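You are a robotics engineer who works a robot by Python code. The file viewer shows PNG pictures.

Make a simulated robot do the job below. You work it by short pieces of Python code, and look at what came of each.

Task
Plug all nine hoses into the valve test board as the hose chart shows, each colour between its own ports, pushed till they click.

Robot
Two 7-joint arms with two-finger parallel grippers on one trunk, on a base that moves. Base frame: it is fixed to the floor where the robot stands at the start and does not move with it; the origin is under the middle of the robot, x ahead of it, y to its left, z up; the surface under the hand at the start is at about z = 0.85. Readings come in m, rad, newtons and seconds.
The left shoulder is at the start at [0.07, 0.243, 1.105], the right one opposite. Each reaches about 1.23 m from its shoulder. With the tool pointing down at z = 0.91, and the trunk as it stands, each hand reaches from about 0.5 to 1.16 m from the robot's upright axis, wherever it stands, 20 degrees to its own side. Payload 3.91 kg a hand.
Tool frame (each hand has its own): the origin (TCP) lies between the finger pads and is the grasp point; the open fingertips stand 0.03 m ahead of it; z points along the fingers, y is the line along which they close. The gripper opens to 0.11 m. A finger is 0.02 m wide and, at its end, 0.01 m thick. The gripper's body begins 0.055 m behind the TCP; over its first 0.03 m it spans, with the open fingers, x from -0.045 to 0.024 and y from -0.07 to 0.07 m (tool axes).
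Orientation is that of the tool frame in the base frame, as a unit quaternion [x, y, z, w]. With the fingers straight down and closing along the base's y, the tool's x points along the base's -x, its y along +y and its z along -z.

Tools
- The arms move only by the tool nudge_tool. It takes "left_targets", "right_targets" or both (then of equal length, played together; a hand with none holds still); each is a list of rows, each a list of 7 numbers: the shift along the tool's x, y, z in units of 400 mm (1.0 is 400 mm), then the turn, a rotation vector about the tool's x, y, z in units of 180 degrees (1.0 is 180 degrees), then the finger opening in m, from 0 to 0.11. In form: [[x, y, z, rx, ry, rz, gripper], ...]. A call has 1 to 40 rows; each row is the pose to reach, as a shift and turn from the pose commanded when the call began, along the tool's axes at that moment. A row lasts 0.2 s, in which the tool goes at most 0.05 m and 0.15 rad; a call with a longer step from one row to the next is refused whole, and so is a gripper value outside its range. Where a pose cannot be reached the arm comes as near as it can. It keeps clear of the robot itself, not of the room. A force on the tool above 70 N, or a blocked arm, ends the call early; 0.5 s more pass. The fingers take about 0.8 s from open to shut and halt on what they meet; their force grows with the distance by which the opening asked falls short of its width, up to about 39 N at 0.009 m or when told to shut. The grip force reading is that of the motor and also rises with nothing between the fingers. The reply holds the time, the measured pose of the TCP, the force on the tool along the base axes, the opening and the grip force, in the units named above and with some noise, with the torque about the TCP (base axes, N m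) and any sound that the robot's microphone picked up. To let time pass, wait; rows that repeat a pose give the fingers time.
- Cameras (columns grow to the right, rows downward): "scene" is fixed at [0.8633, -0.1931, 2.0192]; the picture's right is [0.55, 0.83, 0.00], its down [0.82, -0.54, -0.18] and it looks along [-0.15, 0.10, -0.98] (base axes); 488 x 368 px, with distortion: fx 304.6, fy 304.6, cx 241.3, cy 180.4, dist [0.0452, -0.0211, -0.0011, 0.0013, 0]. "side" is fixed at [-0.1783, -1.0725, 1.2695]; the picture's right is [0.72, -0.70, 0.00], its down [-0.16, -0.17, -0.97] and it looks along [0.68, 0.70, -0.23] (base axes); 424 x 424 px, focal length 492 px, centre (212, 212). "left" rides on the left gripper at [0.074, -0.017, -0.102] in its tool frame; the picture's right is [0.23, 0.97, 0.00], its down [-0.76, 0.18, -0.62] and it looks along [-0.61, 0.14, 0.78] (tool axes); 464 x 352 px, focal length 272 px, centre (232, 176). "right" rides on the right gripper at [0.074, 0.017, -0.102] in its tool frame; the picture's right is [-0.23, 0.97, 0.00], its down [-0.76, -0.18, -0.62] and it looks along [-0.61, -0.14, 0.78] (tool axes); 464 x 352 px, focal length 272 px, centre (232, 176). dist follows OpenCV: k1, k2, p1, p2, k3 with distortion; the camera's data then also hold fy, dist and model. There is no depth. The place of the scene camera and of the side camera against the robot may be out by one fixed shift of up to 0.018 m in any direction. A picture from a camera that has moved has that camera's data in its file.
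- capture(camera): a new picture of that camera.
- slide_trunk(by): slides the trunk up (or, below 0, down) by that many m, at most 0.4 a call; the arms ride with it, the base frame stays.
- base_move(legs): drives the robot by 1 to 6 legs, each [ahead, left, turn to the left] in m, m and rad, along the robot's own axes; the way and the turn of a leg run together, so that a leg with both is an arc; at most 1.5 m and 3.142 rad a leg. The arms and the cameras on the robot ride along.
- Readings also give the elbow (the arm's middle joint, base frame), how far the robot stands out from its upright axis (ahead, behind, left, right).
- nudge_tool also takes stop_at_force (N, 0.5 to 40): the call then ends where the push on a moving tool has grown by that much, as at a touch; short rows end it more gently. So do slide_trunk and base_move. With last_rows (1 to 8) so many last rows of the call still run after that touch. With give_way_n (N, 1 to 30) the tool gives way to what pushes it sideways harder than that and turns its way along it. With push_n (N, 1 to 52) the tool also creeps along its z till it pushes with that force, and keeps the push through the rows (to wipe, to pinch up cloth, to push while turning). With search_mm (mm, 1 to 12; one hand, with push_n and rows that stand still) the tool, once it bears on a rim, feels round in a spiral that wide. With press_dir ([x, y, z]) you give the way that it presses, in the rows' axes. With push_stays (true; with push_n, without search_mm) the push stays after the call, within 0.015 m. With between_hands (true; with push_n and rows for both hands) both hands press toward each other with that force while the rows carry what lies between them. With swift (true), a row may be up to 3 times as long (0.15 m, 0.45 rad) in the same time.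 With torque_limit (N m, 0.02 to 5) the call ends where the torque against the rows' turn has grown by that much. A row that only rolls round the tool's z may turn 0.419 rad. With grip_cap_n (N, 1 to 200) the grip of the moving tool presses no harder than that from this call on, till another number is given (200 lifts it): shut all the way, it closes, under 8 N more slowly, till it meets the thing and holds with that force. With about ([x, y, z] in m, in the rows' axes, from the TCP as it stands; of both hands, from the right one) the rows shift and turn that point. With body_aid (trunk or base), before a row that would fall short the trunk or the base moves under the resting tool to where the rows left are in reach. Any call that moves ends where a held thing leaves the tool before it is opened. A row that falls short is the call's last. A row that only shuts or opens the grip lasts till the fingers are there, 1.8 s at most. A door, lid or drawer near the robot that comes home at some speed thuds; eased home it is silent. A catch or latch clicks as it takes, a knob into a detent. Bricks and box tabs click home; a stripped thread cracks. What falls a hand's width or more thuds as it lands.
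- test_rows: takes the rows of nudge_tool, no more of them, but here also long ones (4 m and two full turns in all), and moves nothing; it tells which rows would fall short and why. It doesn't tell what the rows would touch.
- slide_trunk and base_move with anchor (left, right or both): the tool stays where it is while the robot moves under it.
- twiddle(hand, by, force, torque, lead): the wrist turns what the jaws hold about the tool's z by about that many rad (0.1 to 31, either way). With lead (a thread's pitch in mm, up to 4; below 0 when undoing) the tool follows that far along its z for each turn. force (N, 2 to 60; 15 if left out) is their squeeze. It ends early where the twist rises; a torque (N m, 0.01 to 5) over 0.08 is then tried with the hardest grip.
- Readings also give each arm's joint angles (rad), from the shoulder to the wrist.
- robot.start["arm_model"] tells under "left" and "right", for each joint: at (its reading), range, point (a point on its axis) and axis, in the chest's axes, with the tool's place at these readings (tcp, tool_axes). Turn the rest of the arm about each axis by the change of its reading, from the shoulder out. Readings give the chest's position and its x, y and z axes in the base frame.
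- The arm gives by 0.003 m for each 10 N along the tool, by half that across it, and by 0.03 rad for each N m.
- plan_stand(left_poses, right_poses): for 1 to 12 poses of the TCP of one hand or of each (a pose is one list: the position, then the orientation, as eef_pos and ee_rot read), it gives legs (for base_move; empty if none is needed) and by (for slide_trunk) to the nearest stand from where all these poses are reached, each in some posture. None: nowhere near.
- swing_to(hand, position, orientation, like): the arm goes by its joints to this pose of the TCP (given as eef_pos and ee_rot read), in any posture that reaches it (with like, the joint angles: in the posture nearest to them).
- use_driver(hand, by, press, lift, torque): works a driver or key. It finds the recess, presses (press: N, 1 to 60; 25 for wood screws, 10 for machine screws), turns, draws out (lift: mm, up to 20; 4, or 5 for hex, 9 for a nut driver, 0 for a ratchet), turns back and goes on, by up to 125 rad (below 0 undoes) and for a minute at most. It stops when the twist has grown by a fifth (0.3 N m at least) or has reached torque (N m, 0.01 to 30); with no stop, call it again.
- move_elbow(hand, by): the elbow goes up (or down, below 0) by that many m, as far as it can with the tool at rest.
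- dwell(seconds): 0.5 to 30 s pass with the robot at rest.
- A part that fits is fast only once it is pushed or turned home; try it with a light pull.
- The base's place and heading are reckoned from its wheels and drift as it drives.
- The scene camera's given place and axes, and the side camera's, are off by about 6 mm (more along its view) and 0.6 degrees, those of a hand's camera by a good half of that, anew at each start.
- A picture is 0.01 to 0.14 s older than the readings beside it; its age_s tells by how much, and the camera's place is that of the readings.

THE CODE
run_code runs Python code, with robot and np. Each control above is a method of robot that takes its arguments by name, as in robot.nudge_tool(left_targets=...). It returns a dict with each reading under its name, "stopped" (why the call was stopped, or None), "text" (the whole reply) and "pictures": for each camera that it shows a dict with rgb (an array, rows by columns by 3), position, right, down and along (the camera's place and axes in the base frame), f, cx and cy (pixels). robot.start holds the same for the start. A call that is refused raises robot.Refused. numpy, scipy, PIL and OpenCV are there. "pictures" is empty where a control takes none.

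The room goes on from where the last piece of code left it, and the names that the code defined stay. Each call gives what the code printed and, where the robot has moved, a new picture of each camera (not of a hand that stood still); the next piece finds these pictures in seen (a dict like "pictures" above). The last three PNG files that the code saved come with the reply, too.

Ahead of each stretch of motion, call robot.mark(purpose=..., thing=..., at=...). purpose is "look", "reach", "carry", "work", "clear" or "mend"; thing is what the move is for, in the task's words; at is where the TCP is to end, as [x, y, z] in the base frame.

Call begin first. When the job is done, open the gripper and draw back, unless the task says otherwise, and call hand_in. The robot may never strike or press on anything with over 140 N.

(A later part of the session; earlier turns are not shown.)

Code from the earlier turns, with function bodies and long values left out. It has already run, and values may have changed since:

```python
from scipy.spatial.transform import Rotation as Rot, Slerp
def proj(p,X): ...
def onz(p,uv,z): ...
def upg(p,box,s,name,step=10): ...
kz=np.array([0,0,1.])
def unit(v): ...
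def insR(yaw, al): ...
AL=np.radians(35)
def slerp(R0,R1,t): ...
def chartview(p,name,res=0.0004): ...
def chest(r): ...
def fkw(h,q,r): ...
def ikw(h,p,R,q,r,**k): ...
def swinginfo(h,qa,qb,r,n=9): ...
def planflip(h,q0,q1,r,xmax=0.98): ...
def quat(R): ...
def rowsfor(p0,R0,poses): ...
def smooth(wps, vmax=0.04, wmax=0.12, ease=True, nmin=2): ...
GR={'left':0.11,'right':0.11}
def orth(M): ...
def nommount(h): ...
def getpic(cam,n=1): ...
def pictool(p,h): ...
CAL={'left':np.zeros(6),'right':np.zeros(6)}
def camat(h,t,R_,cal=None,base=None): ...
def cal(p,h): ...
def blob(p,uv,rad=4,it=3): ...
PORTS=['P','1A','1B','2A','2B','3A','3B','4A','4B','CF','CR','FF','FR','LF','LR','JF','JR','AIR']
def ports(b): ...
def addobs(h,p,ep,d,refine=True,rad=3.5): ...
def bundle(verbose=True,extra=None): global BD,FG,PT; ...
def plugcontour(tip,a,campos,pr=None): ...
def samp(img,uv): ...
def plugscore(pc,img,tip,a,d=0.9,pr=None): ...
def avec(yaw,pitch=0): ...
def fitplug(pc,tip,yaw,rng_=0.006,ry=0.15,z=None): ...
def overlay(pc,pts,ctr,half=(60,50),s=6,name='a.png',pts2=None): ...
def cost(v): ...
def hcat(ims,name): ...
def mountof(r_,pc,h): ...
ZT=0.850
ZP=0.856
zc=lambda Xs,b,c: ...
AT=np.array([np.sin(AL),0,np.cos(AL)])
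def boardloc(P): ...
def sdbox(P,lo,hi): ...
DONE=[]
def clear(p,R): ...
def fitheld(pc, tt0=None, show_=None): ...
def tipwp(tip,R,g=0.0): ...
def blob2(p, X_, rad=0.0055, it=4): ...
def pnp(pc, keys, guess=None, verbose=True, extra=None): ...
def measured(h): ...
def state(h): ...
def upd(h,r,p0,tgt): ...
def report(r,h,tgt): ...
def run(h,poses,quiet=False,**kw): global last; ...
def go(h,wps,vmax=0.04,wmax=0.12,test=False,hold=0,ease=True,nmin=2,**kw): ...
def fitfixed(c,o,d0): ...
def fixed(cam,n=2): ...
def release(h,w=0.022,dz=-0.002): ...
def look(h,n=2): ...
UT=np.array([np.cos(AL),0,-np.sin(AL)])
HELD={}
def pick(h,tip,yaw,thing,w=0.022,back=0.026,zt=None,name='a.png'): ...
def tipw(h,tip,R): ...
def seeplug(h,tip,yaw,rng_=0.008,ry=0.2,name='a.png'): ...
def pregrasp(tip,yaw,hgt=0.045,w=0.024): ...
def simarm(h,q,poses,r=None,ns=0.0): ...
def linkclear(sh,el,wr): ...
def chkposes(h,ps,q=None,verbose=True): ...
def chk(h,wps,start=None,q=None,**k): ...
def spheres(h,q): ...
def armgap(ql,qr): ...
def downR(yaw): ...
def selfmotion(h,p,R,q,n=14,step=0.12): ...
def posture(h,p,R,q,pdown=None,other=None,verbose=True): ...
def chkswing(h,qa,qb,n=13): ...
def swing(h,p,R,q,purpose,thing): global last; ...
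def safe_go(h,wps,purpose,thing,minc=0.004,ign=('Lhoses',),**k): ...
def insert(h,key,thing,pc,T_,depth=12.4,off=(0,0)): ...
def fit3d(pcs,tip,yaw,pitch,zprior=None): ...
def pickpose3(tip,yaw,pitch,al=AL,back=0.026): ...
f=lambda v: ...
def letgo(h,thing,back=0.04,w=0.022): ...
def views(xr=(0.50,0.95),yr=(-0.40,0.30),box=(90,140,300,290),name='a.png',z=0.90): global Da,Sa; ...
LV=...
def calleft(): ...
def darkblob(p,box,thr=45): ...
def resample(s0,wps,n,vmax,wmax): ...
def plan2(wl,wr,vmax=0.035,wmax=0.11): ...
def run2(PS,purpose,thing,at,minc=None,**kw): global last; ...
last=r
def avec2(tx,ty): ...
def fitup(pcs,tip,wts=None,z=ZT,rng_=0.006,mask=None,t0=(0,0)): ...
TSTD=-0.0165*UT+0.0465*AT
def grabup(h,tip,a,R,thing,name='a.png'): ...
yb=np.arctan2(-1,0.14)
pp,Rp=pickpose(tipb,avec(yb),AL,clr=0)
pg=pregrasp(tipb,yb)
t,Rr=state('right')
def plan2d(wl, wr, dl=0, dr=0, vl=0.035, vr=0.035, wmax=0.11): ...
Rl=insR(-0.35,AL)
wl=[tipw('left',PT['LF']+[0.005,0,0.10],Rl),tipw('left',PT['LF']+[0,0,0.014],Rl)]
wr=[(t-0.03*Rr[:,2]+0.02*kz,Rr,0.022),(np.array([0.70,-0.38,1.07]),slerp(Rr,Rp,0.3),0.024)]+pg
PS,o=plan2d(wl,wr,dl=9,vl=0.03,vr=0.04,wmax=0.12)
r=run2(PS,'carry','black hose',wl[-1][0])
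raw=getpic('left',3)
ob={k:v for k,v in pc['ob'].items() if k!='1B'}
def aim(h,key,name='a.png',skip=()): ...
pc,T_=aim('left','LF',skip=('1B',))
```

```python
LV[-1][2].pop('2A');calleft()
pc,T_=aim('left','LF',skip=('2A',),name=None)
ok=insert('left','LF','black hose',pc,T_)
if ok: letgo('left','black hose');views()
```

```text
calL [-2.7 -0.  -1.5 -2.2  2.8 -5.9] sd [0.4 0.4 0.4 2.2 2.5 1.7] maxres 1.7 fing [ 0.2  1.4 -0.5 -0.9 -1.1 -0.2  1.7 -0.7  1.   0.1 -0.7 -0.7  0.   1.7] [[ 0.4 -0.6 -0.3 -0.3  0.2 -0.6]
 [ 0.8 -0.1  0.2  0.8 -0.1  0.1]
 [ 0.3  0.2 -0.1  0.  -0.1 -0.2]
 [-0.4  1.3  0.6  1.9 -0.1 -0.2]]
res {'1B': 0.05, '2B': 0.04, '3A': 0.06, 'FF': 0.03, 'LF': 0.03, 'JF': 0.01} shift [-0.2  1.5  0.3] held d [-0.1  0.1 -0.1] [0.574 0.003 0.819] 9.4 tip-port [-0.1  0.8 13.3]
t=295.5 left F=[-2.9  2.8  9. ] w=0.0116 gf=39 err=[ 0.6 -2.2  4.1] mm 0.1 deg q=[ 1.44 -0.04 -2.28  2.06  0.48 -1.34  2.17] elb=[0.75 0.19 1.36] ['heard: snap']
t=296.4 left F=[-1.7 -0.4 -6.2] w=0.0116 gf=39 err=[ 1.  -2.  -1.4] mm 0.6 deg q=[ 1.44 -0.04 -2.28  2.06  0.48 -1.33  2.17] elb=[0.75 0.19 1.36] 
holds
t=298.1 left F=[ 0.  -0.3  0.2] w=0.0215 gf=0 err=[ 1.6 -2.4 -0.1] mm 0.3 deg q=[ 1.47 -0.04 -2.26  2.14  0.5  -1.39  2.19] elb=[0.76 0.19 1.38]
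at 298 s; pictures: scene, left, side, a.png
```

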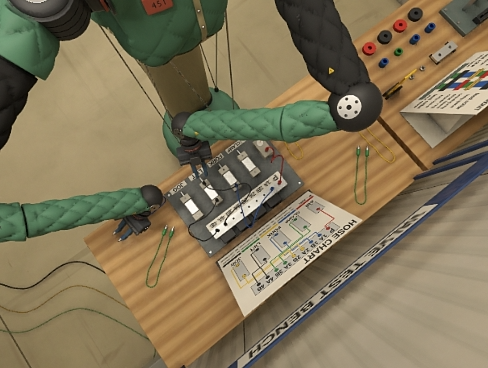

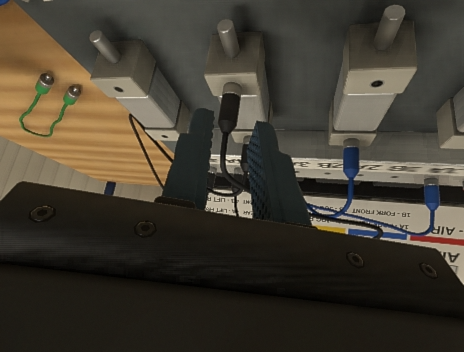

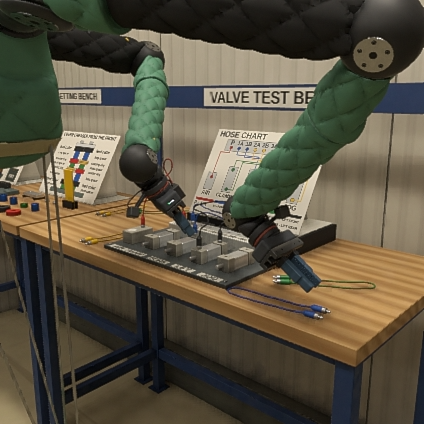

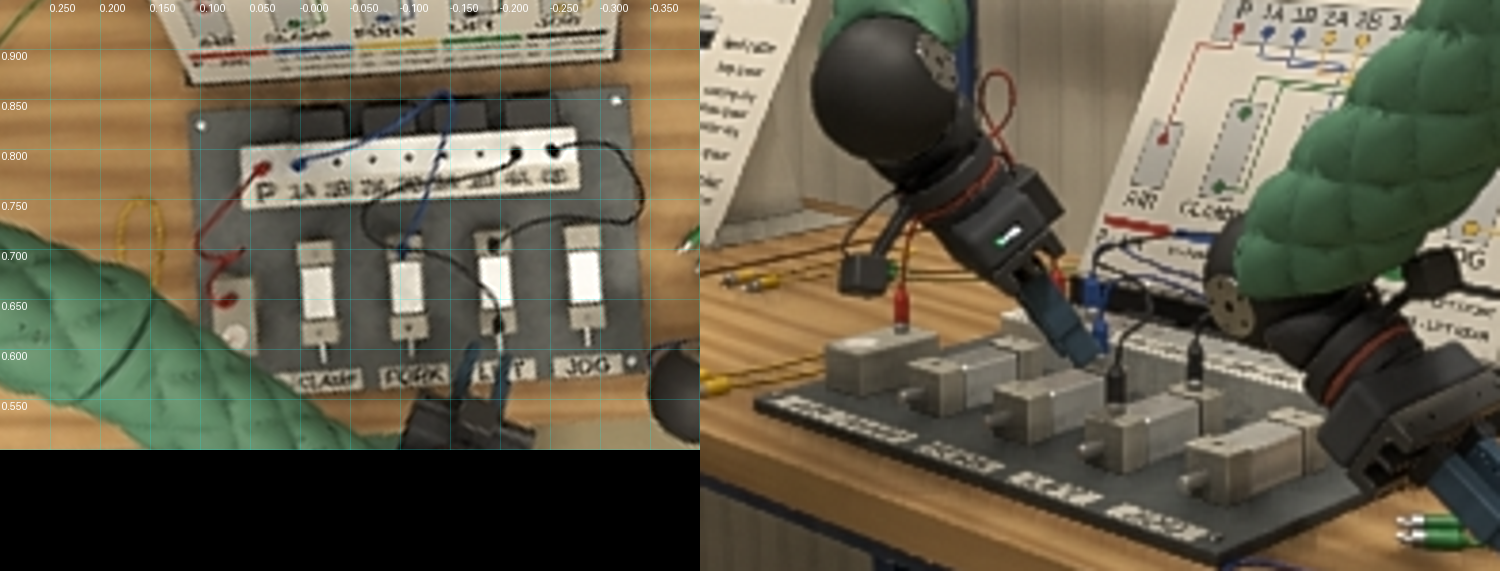

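```python
tb1,yb1=seeplug('right',np.array([0.621,-0.585,ZP]),yb,name='a.png')
tb2,yb2=seeplug('right',np.array([0.586,-0.589,ZP]),yb,name='b.png')
```

```text
plug [ 0.6223 -0.589   0.856 ] -82.3 7.8
plug [ 0.5885 -0.5937  0.856 ] -81.4 6.5
at 298 s; pictures: a.png, b.png
```

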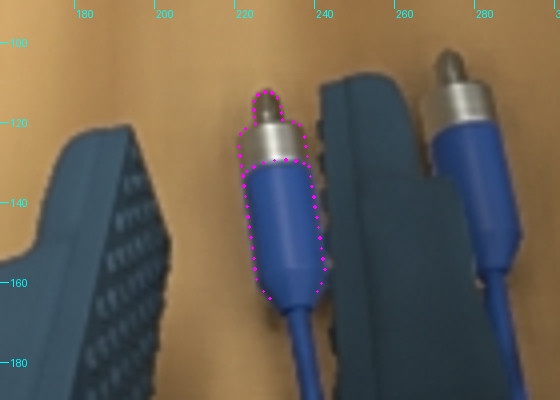

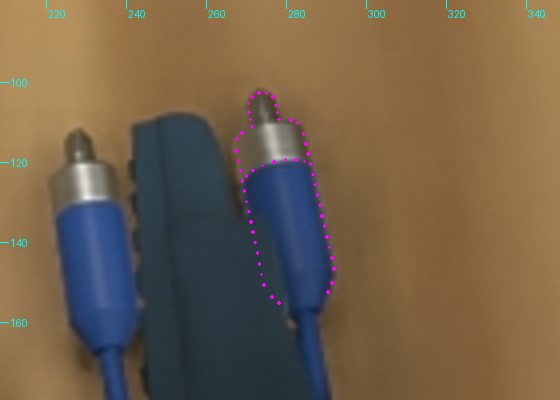

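```python
ok=pick('right',tb1,yb1,'blue hose');print(ok)
```

```text
t=301.9 right F=[-0.5 -0.4  0. ] w=0.0221 gf=0 err=[ 0.6 -1.   4.7] mm 0.4 deg q=[ 1.19  1.13 -2.2   2.04  0.45 -1.76 -0.33] elb=[ 0.45 -0.72  1.34] ["stopped in row 17 (right hand): the force on the tool changed by as much as was asked; the commanded pose now lies on the row's line, as far along as the tool got"]
  touch at -0.4 mm
t=303.3 right F=[1.  0.7 0. ] w=0.0112 gf=39 err=[-0.9 -2.   0.2] mm 0.3 deg q=[ 1.19  1.13 -2.2   2.04  0.45 -1.76 -0.33] elb=[ 0.45 -0.72  1.34] 
  held [ 9.3  0.1 46.4] s=43.3 [0.574 0.002 0.819] 7.8
True
at 303 s; pictures: scene, right, side, a.png
```

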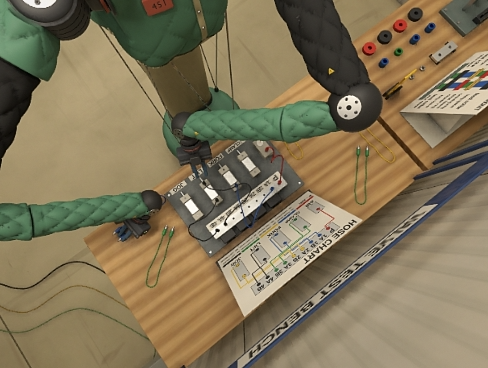

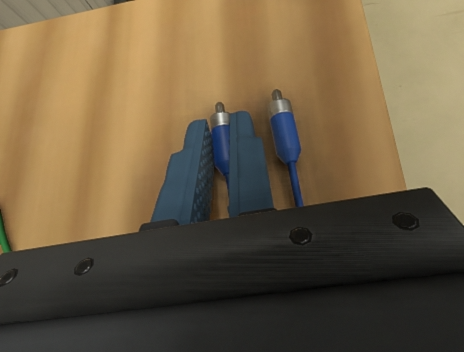

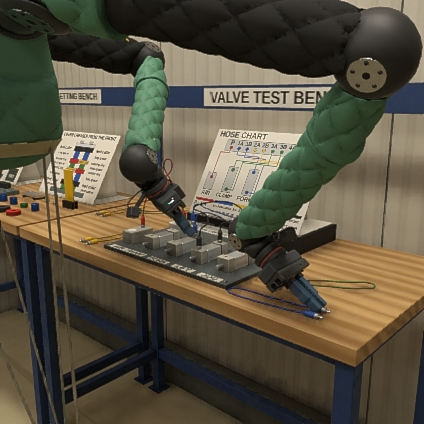

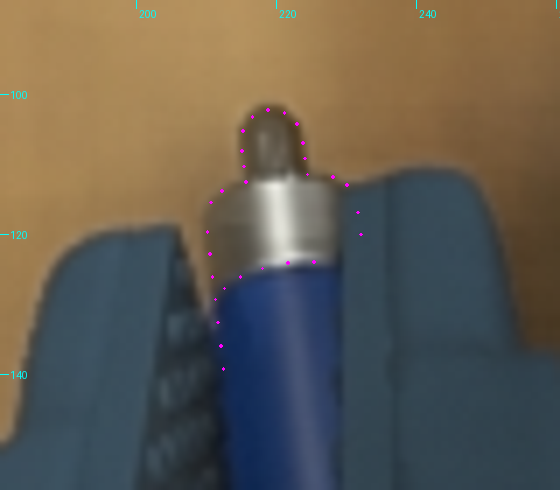

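```python
spot=np.array([0.615,-0.54,ZT]);Rh=downR(np.radians(200));offh=0.06*avec(np.radians(20))
t,Rr=state('right');ph=spot-offh;ph[2]=1.268
wr=[(t+0.03*kz,Rr,0.0),(np.array([0.60,-0.56,1.03]),slerp(Rr,Rh,0.45),0.0),(ph-0.08*kz,Rh,0.0),(ph,Rh,0.0)]
tl,Rl0=state('left')
for yg in(-0.5,-0.75):
    Rg=insR(yg,AL);pg_=spot-Rg@TSTD
    wl=[(tl-0.03*Rl0[:,2],Rl0,0.026),(np.array([0.555,-0.30,1.0]),slerp(Rl0,Rg,0.5),0.03),(pg_-0.07*avec(yg)+0.04*kz,Rg,0.03)]
    PS,o=plan2d(wl,wr,dl=8,vl=0.03,vr=0.025,wmax=0.11);print({a:round(float(b),3) for a,b in o.items() if b<0.06})
```

```text
left clear {} jmargin 0.00 j2 ikerr 0.0000 end [ 1.1  -0.4  -1.99  1.54  0.51 -1.4   1.71] elb [ 0.65 -0.01  1.22] min elb z 1.22
right clear {'bench': 0.02, 'tipbench': -0.0} jmargin 0.13 j4 ikerr 0.0002 end [ 1.66  1.86 -1.61  2.39  1.58 -1.62  0.18] elb [ 0.1  -0.78  1.44] min elb z 1.34
rows 22 gap 0.106 at 1, end 0.146
{'bench': 0.02, 'tipbench': -0.0, 'Lhoses': 0.049}
left clear {} jmargin 0.00 j2 ikerr 0.0000 end [ 1.3  -0.4  -2.11  1.61  0.61 -1.14  1.68] elb [ 0.68 -0.01  1.3 ] min elb z 1.30
right clear {'bench': 0.02, 'tipbench': -0.0} jmargin 0.13 j4 ikerr 0.0002 end [ 1.66  1.86 -1.61  2.39  1.58 -1.62  0.18] elb [ 0.1  -0.78  1.44] min elb z 1.34
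rows 21 gap 0.106 at 1, end 0.156
{'bench': 0.02, 'tipbench': -0.0, 'Lhoses': 0.049}
at 303 s; pictures: none, as the robot has not moved
```

```python
ql=np.array(last['left_joint angles'])
for sp in[(0.615,-0.54),(0.625,-0.46),(0.60,-0.42),(0.78,-0.40),(0.845,-0.42)]:
  for yg in(-0.5,-0.9,-1.25):
    Rg=insR(yg,AL);pg_=np.array([*sp,ZT])-Rg@TSTD
    wl=[(tl-0.03*Rl0[:,2],Rl0,0.026),(np.array([0.555,-0.30,1.0]),slerp(Rl0,Rg,0.5),0.03),(pg_-0.04*avec(yg)+0.03*kz,Rg,0.03),(pg_,Rg,0.03)]
    print(sp,yg,end=' ');o=chk('left',wl);posture('left',pg_,Rg,chkposes.sim[-1][0])
```

```text
(0.615, -0.54) -0.5 left clear {'tipbench': 0.016} jmargin 0.00 j2 ikerr 0.0002 end [ 0.99 -0.4  -1.92  1.33  0.44 -1.29  1.54] elb [ 0.62 -0.01  1.18] min elb z 1.18
posture [ 0.93 -0.38 -1.87  1.32  0.38 -1.31  1.48] margin 0.02 clear 0.140 elb [0.61 0.   1.15]
(0.615, -0.54) -0.9 left clear {'tipbench': 0.016} jmargin 0.00 j2 ikerr 0.0001 end [ 1.2  -0.4  -2.09  1.4   0.62 -0.95  1.39] elb [ 0.67 -0.01  1.26] min elb z 1.26
posture [ 1.11 -0.35 -2.    1.39  0.56 -0.99  1.27] margin 0.05 clear 0.140 elb [0.66 0.01 1.22]
(0.615, -0.54) -1.25 left clear {'tipbench': 0.016} jmargin 0.00 j2 ikerr 0.0000 end [ 1.31 -0.4  -2.17  1.4   0.76 -0.65  1.11] elb [ 0.69 -0.01  1.31] min elb z 1.31
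posture [ 1.17 -0.32 -2.03  1.39  0.72 -0.75  0.91] margin 0.08 clear 0.129 elb [0.68 0.03 1.24]
(0.625, -0.46) -0.5 left clear {'tipbench': 0.016} jmargin 0.00 j2 ikerr 0.0001 end [ 1.31 -0.4  -2.19  1.53  0.64 -1.16  1.88] elb [ 0.69 -0.01  1.31] min elb z 1.31
posture [ 1.11 -0.29 -2.01  1.52  0.48 -1.28  1.67] margin 0.11 clear 0.135 elb [0.67 0.05 1.21]
(0.625, -0.46) -0.9 left clear {'tipbench': 0.016} jmargin 0.02 j2 ikerr 0.0000 end [ 1.42 -0.38 -2.26  1.58  0.6  -0.85  1.68] elb [0.7  0.01 1.35] min elb z 1.35
posture [ 1.13 -0.21 -2.    1.57  0.5  -1.02  1.31] margin 0.19 clear 0.119 elb [0.69 0.09 1.22]
(0.625, -0.46) -1.25 left clear {'tipbench': 0.016} jmargin 0.01 j2 ikerr 0.0000 end [ 1.51 -0.4  -2.34  1.57  0.59 -0.54  1.5 ] elb [0.71 0.   1.4 ] min elb z 1.39
posture [ 1.15 -0.16 -1.98  1.56  0.64 -0.8   0.89] margin 0.25 clear 0.103 elb [0.7  0.12 1.22]
(0.6, -0.42) -0.5 left clear {'tipbench': 0.016} jmargin 0.03 j2 ikerr 0.0000 end [ 1.33 -0.37 -2.22  1.64  0.61 -1.2   1.96] elb [0.7  0.01 1.32] min elb z 1.32
posture [ 1.1  -0.23 -2.02  1.63  0.44 -1.33  1.7 ] margin 0.17 clear 0.140 elb [0.68 0.08 1.2 ]
(0.6, -0.42) -0.9 left clear {'tipbench': 0.016} jmargin 0.06 j2 ikerr 0.0000 end [ 1.42 -0.34 -2.28  1.69  0.54 -0.91  1.75] elb [0.71 0.03 1.36] min elb z 1.36
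posture [ 1.13 -0.15 -2.02  1.68  0.45 -1.07  1.37] margin 0.25 clear 0.123 elb [0.69 0.12 1.22]
(0.6, -0.42) -1.25 left clear {'tipbench': 0.016} jmargin 0.06 j2 ikerr 0.0000 end [ 1.51 -0.34 -2.34  1.69  0.5  -0.61  1.56] elb [0.72 0.03 1.4 ] min elb z 1.39
posture [ 1.15 -0.1  -2.01  1.68  0.57 -0.84  0.97] margin 0.30 clear 0.106 elb [0.7  0.15 1.22]
(0.78, -0.4) -0.5 left clear {'tipbench': 0.016} jmargin 0.14 j2 ikerr 0.0000 end [ 1.39 -0.26 -2.2   1.45  0.69 -0.95  1.75] elb [0.72 0.07 1.34] min elb z 1.34
posture [ 1.17 -0.14 -1.95  1.44  0.54 -1.09  1.49] margin 0.26 clear 0.093 elb [0.71 0.12 1.24]
(0.78, -0.4) -0.9 left clear {'plugLR': 0.029, 'tipbench': 0.016} jmargin 0.15 j2 ikerr 0.0000 end [ 1.49 -0.25 -2.31  1.47  0.68 -0.61  1.54] elb [0.73 0.07 1.39] min elb z 1.39
posture [ 1.19 -0.07 -1.94  1.46  0.63 -0.83  1.09] margin 0.33 clear 0.087 elb [0.71 0.16 1.24]
(0.78, -0.4) -1.25 left clear {'plug4B': 0.019, 'plug4A': 0.026, 'tipbench': 0.016} jmargin 0.09 j2 ikerr 0.0000 end [ 1.59 -0.31 -2.45  1.44  0.67 -0.26  1.42] elb [0.73 0.04 1.44] min elb z 1.39
posture [ 1.22 -0.04 -1.95  1.43  0.9  -0.62  0.59] margin 0.36 clear 0.087 elb [0.72 0.18 1.26]
(0.845, -0.42) -0.5 left clear {'tipbench': 0.016} jmargin 0.12 j2 ikerr 0.0000 end [ 1.38 -0.28 -2.19  1.28  0.78 -0.85  1.61] elb [0.72 0.05 1.34] min elb z 1.34
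posture [ 1.17 -0.18 -1.92  1.27  0.61 -0.99  1.38] margin 0.22 clear 0.104 elb [0.7  0.1  1.24]
(0.845, -0.42) -0.9 left clear {'plug4B': 0.02, 'tipbench': 0.016} jmargin 0.10 j2 ikerr 0.0000 end [ 1.5  -0.3  -2.34  1.3   0.85 -0.49  1.39] elb [0.73 0.05 1.39] min elb z 1.39
posture [ 1.22 -0.12 -1.95  1.29  0.76 -0.73  0.96] margin 0.28 clear 0.090 elb [0.72 0.13 1.26]
(0.845, -0.42) -1.25 left clear {'chart': 0.013, 'plug4B': 0.022, 'plug4A': 0.025, 'tipbench': 0.016} jmargin 0.00 j2 ikerr 0.0001 end [ 1.61 -0.4  -2.57  1.26  0.99 -0.09  1.2 ] elb [0.71 0.   1.44] min elb z 1.39
at 303 s; pictures: none, as the robot has not moved
```

```python
spot=np.array([0.612,-0.445,ZT]);Rh=downR(np.radians(205));offh=0.06*avec(np.radians(25))
t,Rr=state('right');ph=spot-offh;ph[2]=1.262
wr=[(t+0.03*kz,Rr,0.0),(np.array([0.60,-0.56,1.03]),slerp(Rr,Rh,0.45),0.0),(ph+[0,-0.045,-0.06],Rh,0.0),(ph+[0,-0.015,-0.012],Rh,0.0),(ph,Rh,0.0)]
yg=-0.8;Rg=insR(yg,AL);pg_=spot-Rg@TSTD
wl=[(tl-0.03*Rl0[:,2],Rl0,0.026),(np.array([0.55,-0.27,1.0]),slerp(Rl0,Rg,0.5),0.03),(pg_-0.07*avec(yg)+0.05*kz,Rg,0.03)]
PS,o=plan2d(wl,wr,dl=10,vl=0.025,vr=0.022,wmax=0.11);print({a:round(float(b),3) for a,b in o.items() if b<0.06})
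# slow the holder's last centimetres so the plug does not swing
a_,b_=PS['right'][-4],PS['right'][-1]
PS['right']=PS['right'][:-3]+[(a_[0]+(b_[0]-a_[0])*f,Rh,0.0) for f in(0.3,0.52,0.68,0.8,0.89,0.95,0.985,1)]
PS['left']+=[PS['left'][-1]]*(len(PS['right'])-len(PS['left']));print(len(PS['right']))
print(np.round([np.linalg.norm(b[0]-a[0]) for a,b in zip(PS['right'],PS['right'][1:])],3))
print(robot.test_rows(**{h+'_targets':rowsfor(*state(h),PS[h]) for h in PS})['text'])
```

```text
left clear {} jmargin 0.08 j2 ikerr 0.0001 end [ 1.46 -0.32 -2.21  1.84  0.56 -1.08  1.85] elb [0.72 0.03 1.38] min elb z 1.38
right clear {'bench': 0.02, 'tipbench': -0.0} jmargin 0.01 j4 ikerr 0.0002 end [ 1.67  1.74 -1.65  2.51  1.57 -1.6   0.33] elb [ 0.17 -0.79  1.44] min elb z 1.34
rows 22 gap 0.105 at 1, end 0.152
{'bench': 0.02, 'tipbench': -0.0, 'Lhoses': 0.048}
27
[0.021 0.02  0.02  0.019 0.019 0.019 0.02  0.021 0.021 0.021 0.021 0.021
 0.021 0.021 0.021 0.021 0.021 0.021 0.009 0.007 0.005 0.004 0.003 0.002
 0.001 0.   ]
every row is in reach
at 303 s; pictures: scene, side
```

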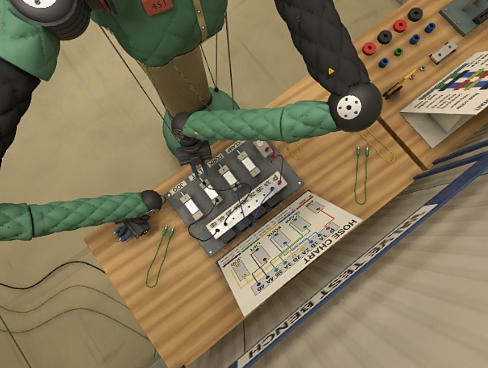

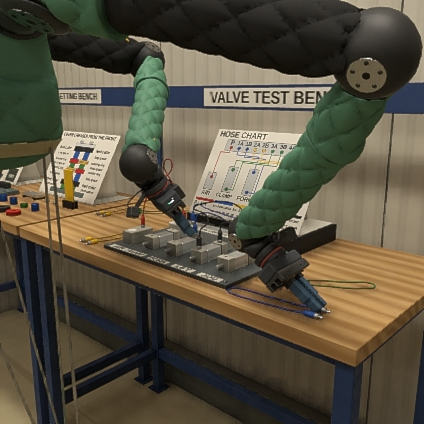

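```python
Rh=downR(np.radians(245));offh=0.06*avec(np.radians(65))
t,Rr=state('right');ph=spot-offh;ph[2]=1.262
wr=[(t+0.03*kz,Rr,0.0),(np.array([0.605,-0.57,1.03]),slerp(Rr,Rh,0.55),0.0),(ph+[0,-0.045,-0.06],Rh,0.0),(ph+[0,-0.015,-0.012],Rh,0.0),(ph,Rh,0.0)]
PS,o=plan2d(wl,wr,dl=10,vl=0.025,vr=0.022,wmax=0.11);print({a:round(float(b),3) for a,b in o.items() if b<0.06})
def slowend(PS,h,k=3,fs=(0.3,0.52,0.68,0.8,0.89,0.95,0.985,1)):
    P=PS[h]
    while len(P)>1 and np.linalg.norm(P[-1][0]-P[-2][0])<1e-6: P=P[:-1]
    a_,b_=P[-k-1],P[-1];PS[h]=P[:-k]+[(a_[0]+(b_[0]-a_[0])*f,slerp(a_[1],b_[1],f),b_[2]) for f in fs]
    n=max(len(p) for p in PS.values())
    for g in PS: PS[g]=PS[g]+[PS[g][-1]]*(n-len(PS[g]))
slowend(PS,'right')
if o['gap']>0.05:
    r=run2(PS,'carry','blue hose',ph)
    L=look('left');D=fixed('side',2);hcat([upg(L,(100,0,364,230),3,None,20),upg(D,(180,150,330,330),4,None,0)],'a.png')
```

```text
left clear {} jmargin 0.08 j2 ikerr 0.0001 end [ 1.46 -0.32 -2.21  1.84  0.56 -1.08  1.85] elb [0.72 0.03 1.38] min elb z 1.38
right clear {'bench': 0.02, 'tipbench': -0.0} jmargin 0.09 j4 ikerr 0.0002 end [ 1.7   1.73 -1.68  2.42  1.57 -1.6  -0.44] elb [ 0.17 -0.79  1.44] min elb z 1.34
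rows 22 gap 0.105 at 1, end 0.184
{'bench': 0.02, 'tipbench': -0.0, 'Lhoses': 0.048}
t=309.2 left F=[ 0.9 -0.3  0.4] w=0.0296 gf=0 err=[ 1.3 -2.4  1.7] mm 0.4 deg q=[ 1.26 -0.2  -2.07  1.84  0.48 -1.21  1.61] elb=[0.71 0.1  1.28] 
t=309.2 right F=[-0.9  0.  -0.3] w=0.0114 gf=39 err=[ 0.4 -0.6  0.8] mm 0.4 deg q=[ 1.67  1.72 -1.66  2.42  1.57 -1.6  -0.44] elb=[ 0.17 -0.78  1.45]
at 309 s; pictures: scene, right, left, side, a.png
```

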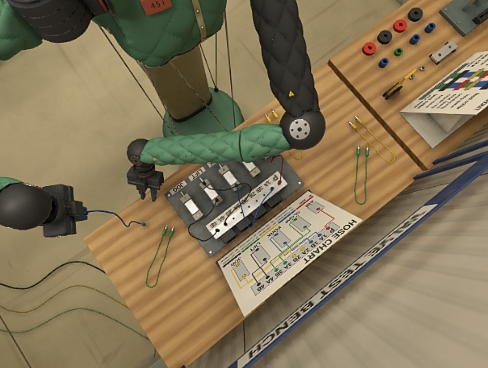

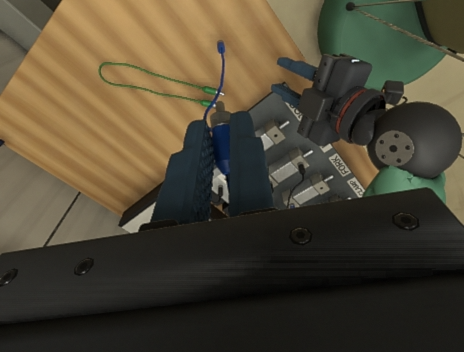

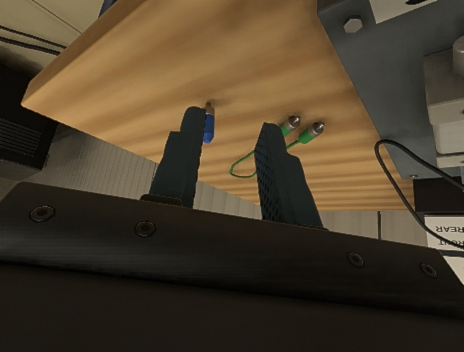

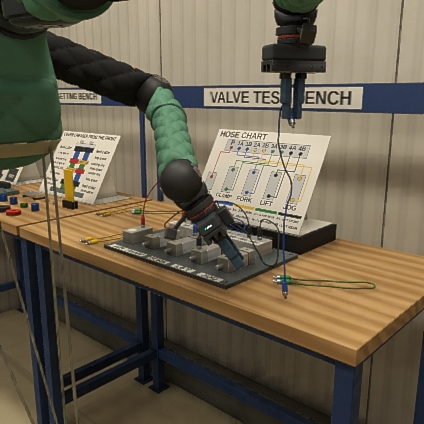

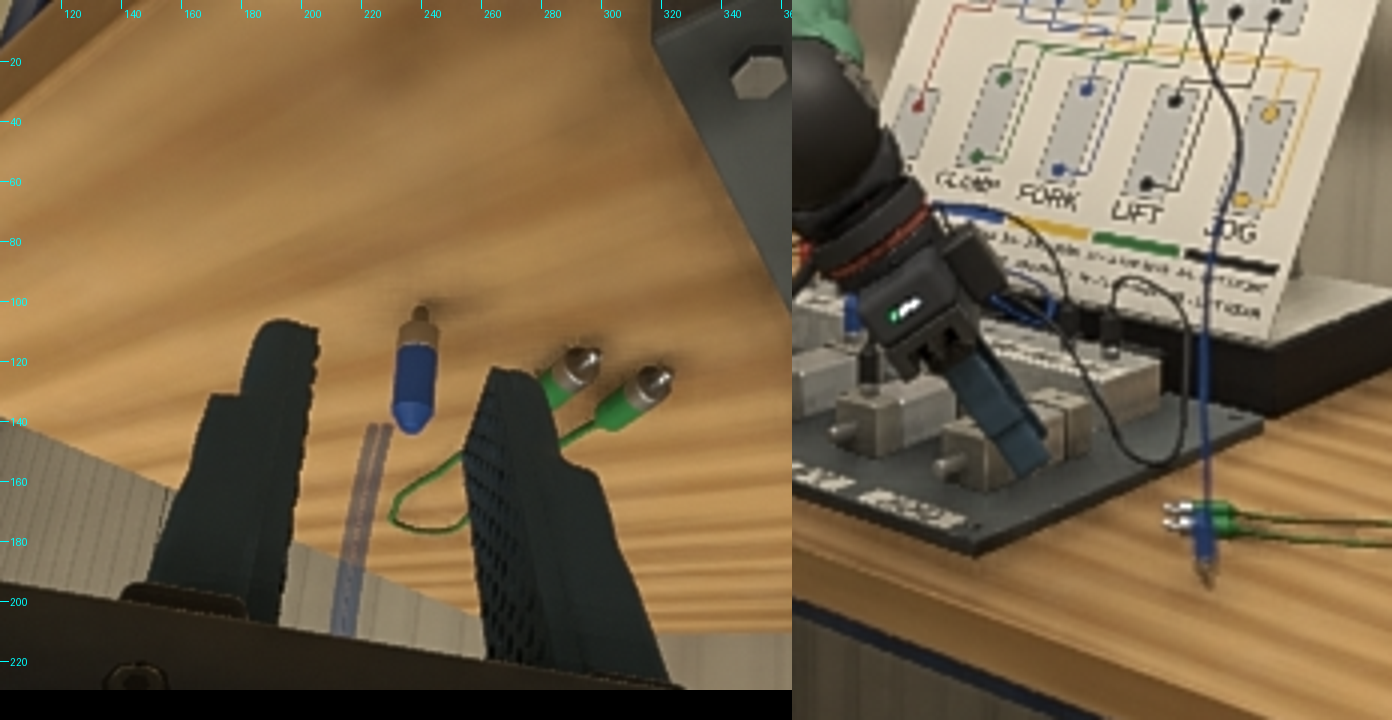

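```python
t,Rr=state('right');robot.mark(purpose='carry',thing='blue hose',at=(t-0.012*kz).round(3).tolist())
r=run('right',[(t-d*1e-3*kz,Rr,0.0) for d in(2,4,5.5,7,8,9,10,11,12)])
L=look('left');D=fixed('side',2);hcat([upg(L,(100,0,364,230),3,None,20),upg(D,(230,200,330,330),6,None,0)],'a.png')
```

```text
t=311.5 right F=[ 0.   0.4 -0.7] w=0.0114 gf=39 err=[-0.2 -1.5 -0.1] mm 0.2 deg q=[ 1.65  1.72 -1.67  2.43  1.54 -1.57 -0.43] elb=[ 0.18 -0.78  1.45]
at 312 s; pictures: scene, right, side, a.png
```

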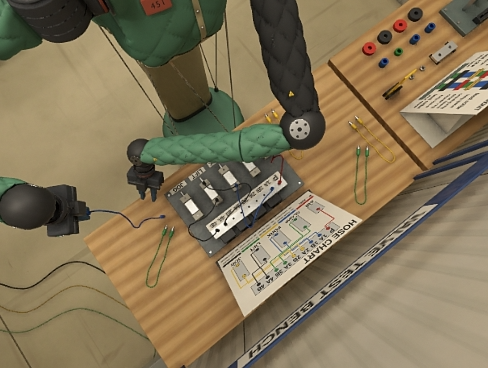

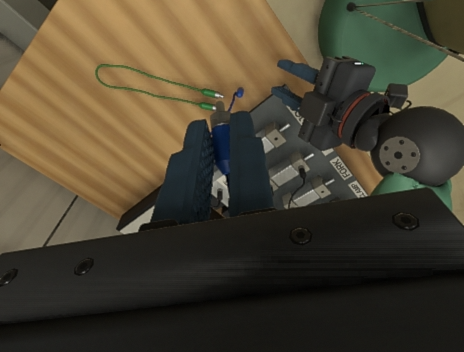

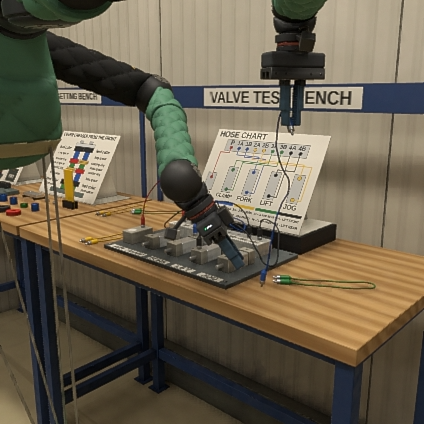

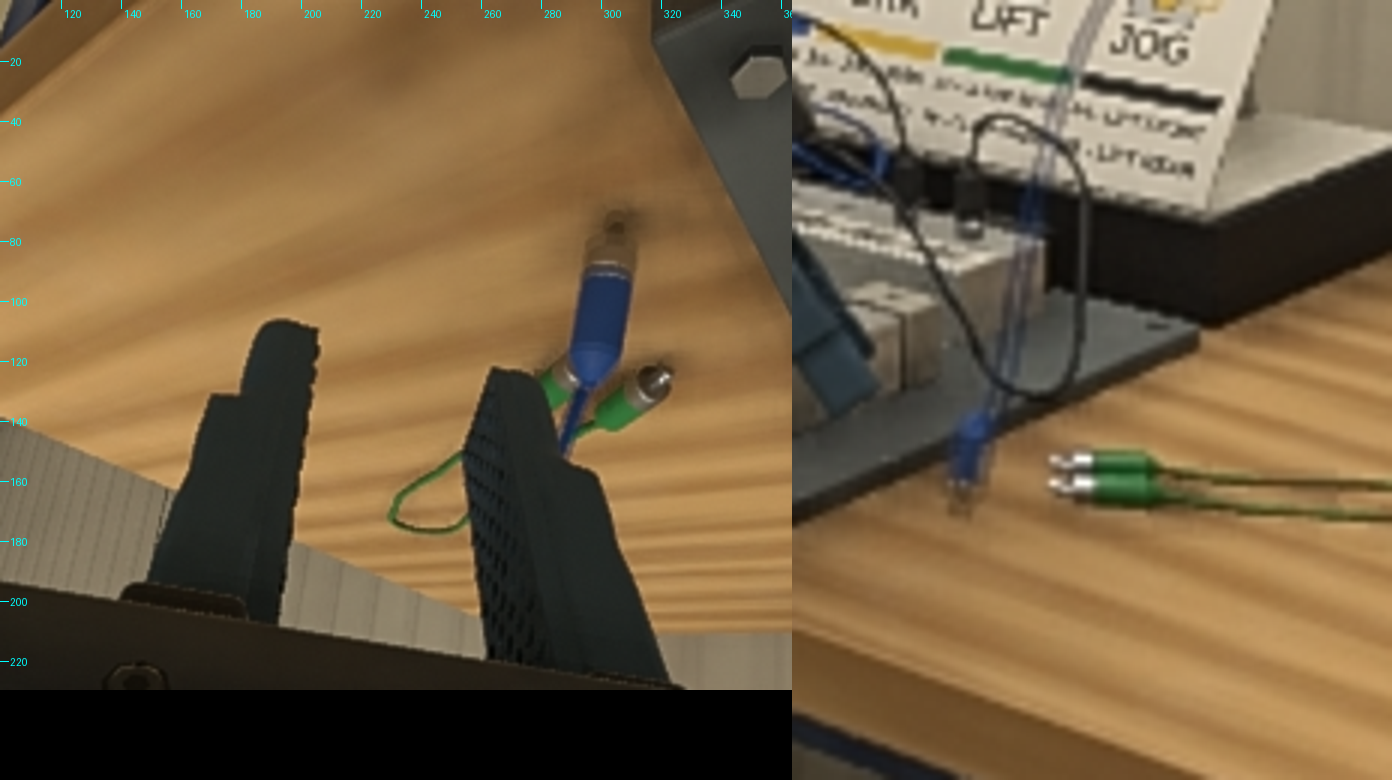

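```python
import time
fr=[]
for i in range(6):
    a=look('left',1);b=fixed('side',1);fr.append((a,b));time.sleep(0.15)
from PIL import Image
top=np.hstack([f[0]['rgb'][30:200,170:340] for f in fr]);bot=np.hstack([np.array(Image.fromarray(f[1]['rgb'][245:313,240:308].astype(np.uint8)).resize((170,170),Image.BICUBIC)) for f in fr])
im=Image.fromarray(np.vstack([top,bot]).astype(np.uint8));im.resize((im.width*3//2,im.height*3//2),Image.BICUBIC).save('a.png')
```

```text
at 313 s; pictures: a.png
```

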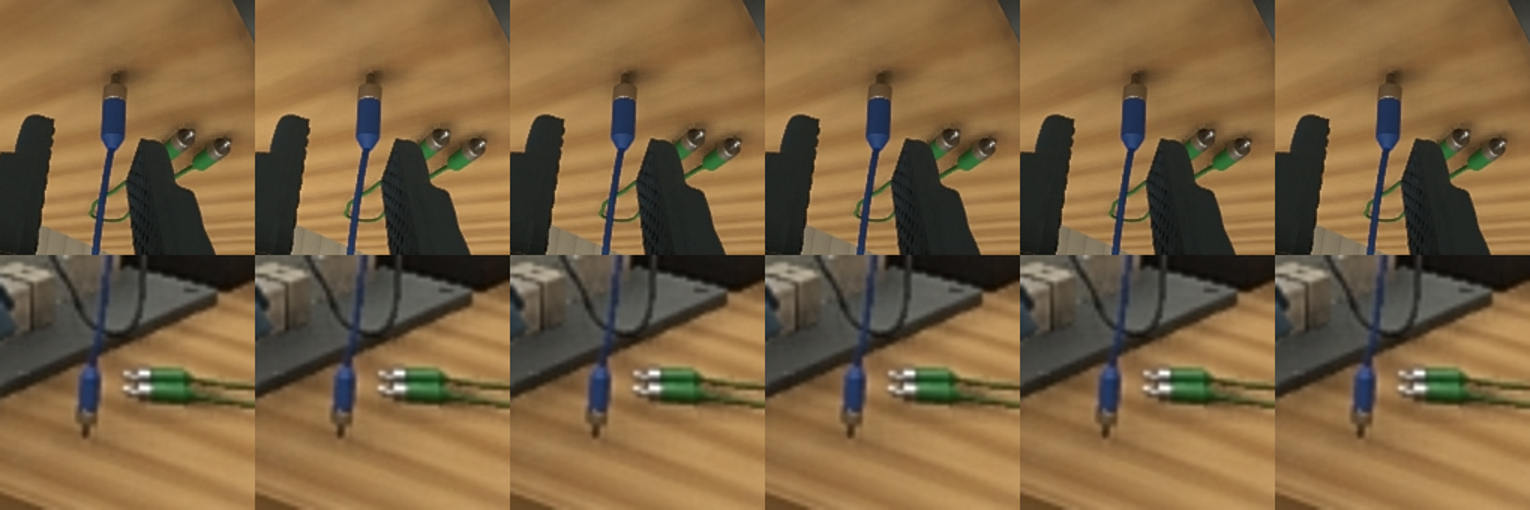

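```python
L=look('left',2);D=fixed('side',4)
g0=onz(L,(248,78),ZT);print(g0, onz(D,(240+85*68/255,245+(438-255)*68/255),ZT))
tp,a,sc,cs,v=fitup([L,D],g0,wts=[1,0.6]);print(tp.round(4),np.degrees(np.arcsin(a[:2])).round(1),round(sc,1),v.round(1))
overlay(cs[0],plugcontour(tp,a,cs[0]['position'])[0],proj(cs[0],tp-0.022*a),(40,40),7,'a.png');overlay(cs[1],plugcontour(tp,a,cs[1]['position'])[0],proj(cs[1],tp-0.022*a),(20,20),14,'b.png')
```

```text
[ 0.60765142 -0.42185343  0.85      ] [ 0.60850805 -0.42365703  0.85      ]
[ 0.6088 -0.4235  0.85  ] [-8.9  0.6] 14.7 [ 1.1 -1.6 -5.2  0.4 -0.3 -0.3]
at 313 s; pictures: a.png, b.png
```

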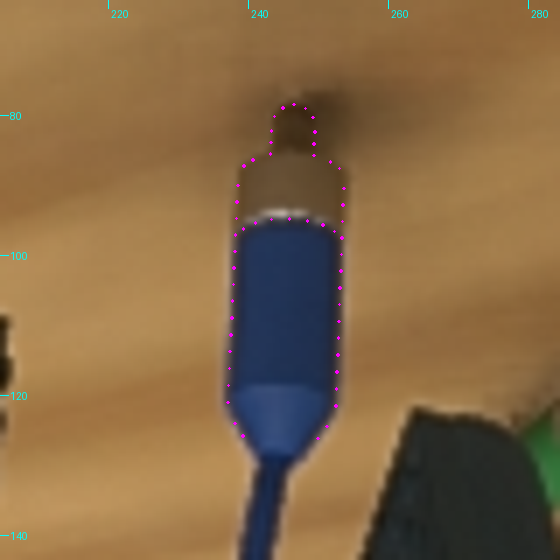

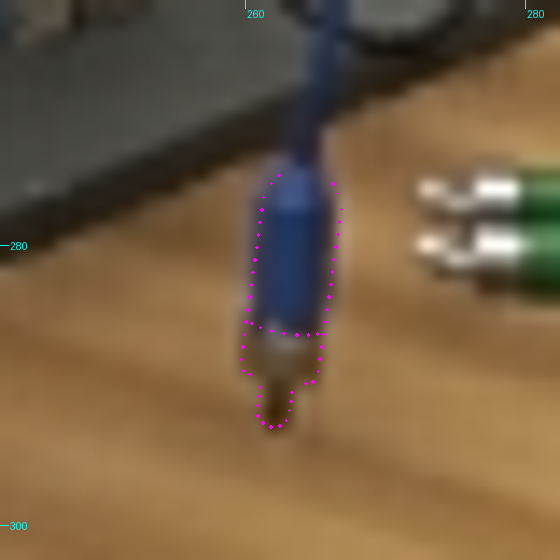

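```python
def grabpose(tip,a,yaw):
    h_=avec(yaw);ap=unit((a@h_)*h_+a[2]*kz);R=Rot.from_rotvec(np.cross(-kz,ap)).as_matrix()@insR(yaw,AL)
    return tip-0.026*a+0.026*ap-R@TSTD,R
def grab2(h,tip,a,yaw,thing,via=None,name='a.png',w=0.026):
    p,R=grabpose(tip,a,yaw);t,Rr=state(h);h_=avec(yaw)
    wps=(via or [])+([(p-0.03*h_+0.008*kz,R,w)] if np.linalg.norm(t-p)>0.045 else [])+[(p,R,w)]
    o=chk(h,wps)
    if min(v for k,v in o.items() if k!='Lhoses')<0.004: print('NOT MOVED');return None
    robot.mark(purpose='reach',thing=thing,at=p.round(3).tolist())
    ps=smooth([(t,Rr,GR[h])]+wps,vmax=0.014);r=run(h,ps)
    pc=look(h,2);t2,a2,sc,cs,v=fitup([pc],tip,rng_=0.003,t0=(a[0],a[1]));d=R.T@(t2-0.026*a2-p)-(TSTD-0.026*AT)
    print('  before closing',t2.round(4),np.degrees(np.arcsin(a2[:2])).round(1),round(sc,1),'off u %.1f y %.1f'%(d@UT*1e3,d[1]*1e3))
    if abs(d@UT)>0.004 or abs(d[1])>0.004:
        overlay(pc,plugcontour(t2,a2,pc['position'])[0],proj(pc,t2-0.022*a2),(60,60),5,name);print('NOT CLOSED');return None
    r=run(h,[(p,R,0.0)]*5)
    pc=look(h);T_,aa,sc=fitheld(pc,TSTD+(d@UT)*UT*0.5,name);HELD[h]=T_;print('  held',(T_*1e3).round(1),'s=%.1f u=%.1f'%(T_@AT*1e3,T_@UT*1e3),aa.round(3),round(sc,1))
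    return pc
print(TSTD@UT,TSTD@AT)
pcg=grab2('left',tp,a,yg,'blue hose')
```

```text
-0.0165 0.0465
left clear {'tipbench': 0.017} jmargin 0.17 j2 ikerr 0.0002 end [ 1.24 -0.23 -2.08  1.64  0.66 -1.07  1.46] elb [0.71 0.08 1.27] min elb z 1.27
t=315.0 left F=[ 0.1 -0.5  0.7] w=0.0269 gf=0 err=[ 0.8 -1.9 -2.6] mm 0.2 deg q=[ 1.19 -0.21 -2.04  1.64  0.62 -1.1   1.42] elb=[0.7  0.09 1.25] 
  before closing [ 0.6105 -0.4237  0.85  ] [-9.2 -0.2] 8.3 off u -1.2 y 1.5
t=316.0 left F=[ 0.1 -0.2  0.2] w=0.0118 gf=39 err=[ 0.6 -1.4 -0.7] mm 0.2 deg q=[ 1.19 -0.21 -2.04  1.64  0.62 -1.1   1.41] elb=[0.7  0.09 1.25] 
  held [12.2  0.1 47.2] s=45.7 u=-17.1 [0.574 0.    0.819] 6.5
at 316 s; pictures: scene, left, side, a.png
```

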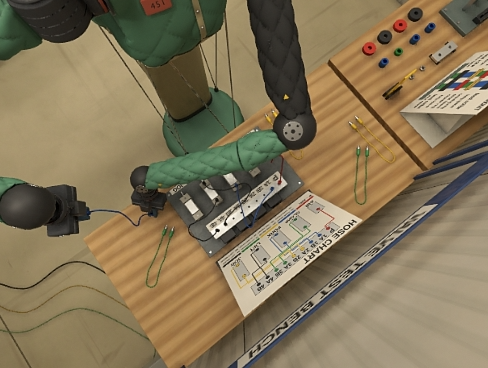

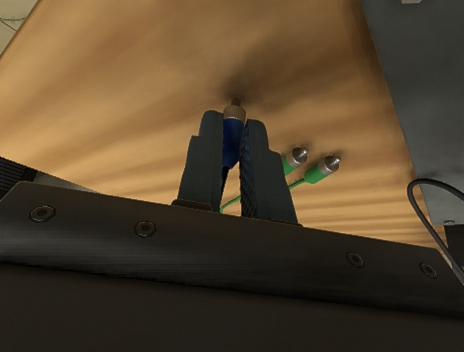

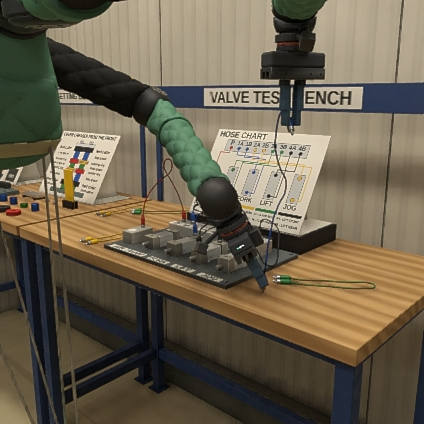

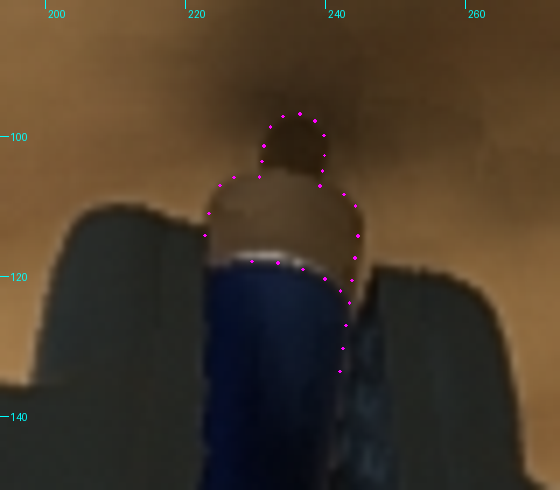

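```python
tl,Rl0=state('left');tip0=tl+Rl0@HELD['left'];tr,Rr=state('right');port=PT['1B'];Rl=insR(0.0,AL);Rh2=downR(np.radians(210))
tips=[tip0+[0,0,0.05],np.array([0.625,-0.385,1.005]),np.array([0.715,-0.14,1.035]),port+[-0.022,0,0.09],port+[-0.016,0,0.04],port+[0,0,0.014]]
fr_=[0,0.2,0.8,1,1,1]
wl=[tipw('left',x,slerp(Rl0,Rl,f)) for x,f in zip(tips,fr_)]
offs=[(-0.022,-0.076,0.39),(-0.02,-0.07,0.37),(-0.04,-0.06,0.36),(-0.04,-0.055,0.36),(-0.045,-0.055,0.36),(-0.055,-0.055,0.365)]
wr=[(x+o_,slerp(Rr,Rh2,f),0.0) for x,o_,f in zip(tips,offs,fr_)]
PS,o=plan2(wl,wr,vmax=0.032);print({a:round(float(b),3) for a,b in o.items() if b<0.06})
print(np.round([np.linalg.norm(b[0]-(a[0]+a[1]@HELD['left'])) for a,b in zip(PS['left'],PS['right'])],3))
```

```text
left clear {'tipbench': 0.017} jmargin 0.20 j2 ikerr 0.0002 end [ 1.29  0.43 -1.98  2.03  0.47 -1.39  1.9 ] elb [0.7  0.43 1.3 ] min elb z 1.25
right clear {} jmargin 0.09 j4 ikerr 0.0001 end [ 1.68  0.72 -1.65  2.21  1.63 -1.52  0.96] elb [ 0.65 -0.58  1.49] min elb z 1.44
rows 22 gap 0.091
{'cyl': 0.045, 'plugFR': 0.056, 'tipbench': 0.017}
[0.407 0.406 0.404 0.4   0.395 0.379 0.373 0.371 0.369 0.368 0.367 0.367
 0.367 0.367 0.367 0.368 0.369 0.372 0.374 0.375 0.374 0.373]
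at 316 s; pictures: none, as the robot has not moved
```

```python
def subdiv(PS,k=3,m=2):
    for h in PS:
        P=PS[h];out=P[:-k]
        for a_,b_ in zip(P[-k-1:-1],P[-k:]): out+=[(a_[0]+(b_[0]-a_[0])*f,slerp(a_[1],b_[1],f),b_[2]) for f in np.arange(1,m+1)/m]
        PS[h]=out
subdiv(PS,4,2)
r=run2(PS,'carry','blue hose',wl[-1][0])
if r is not None and not r['stopped']:
    pc,T_=aim('left','1B');views(name='b.png')
```

```text
t=321.7 left F=[-0.5  0.5 -0.5] w=0.0118 gf=39 err=[-0.8  0.8  0.5] mm 0.2 deg q=[ 1.28  0.42 -1.98  2.03  0.46 -1.41  1.91] elb=[0.7  0.43 1.3 ] 
t=321.7 right F=[ 1.3 -0.5  0.2] w=0.0114 gf=39 err=[ 1.1 -0.5  0.9] mm 0.2 deg q=[ 1.7   0.74 -1.68  2.23  1.63 -1.5   0.96] elb=[ 0.64 -0.58  1.51] 
res {'1B': 0.04, '2A': 0.02, '2B': 0.05, '3A': 0.03} shift [-0.2  0.8  0.3] held d [ 0.3 -0.1  0.5] [ 0.574 -0.     0.819] 7.0 tip-port [-0.1  1.4 13.9]
at 322 s; pictures: scene, right, left, side, a.png, b.png
```

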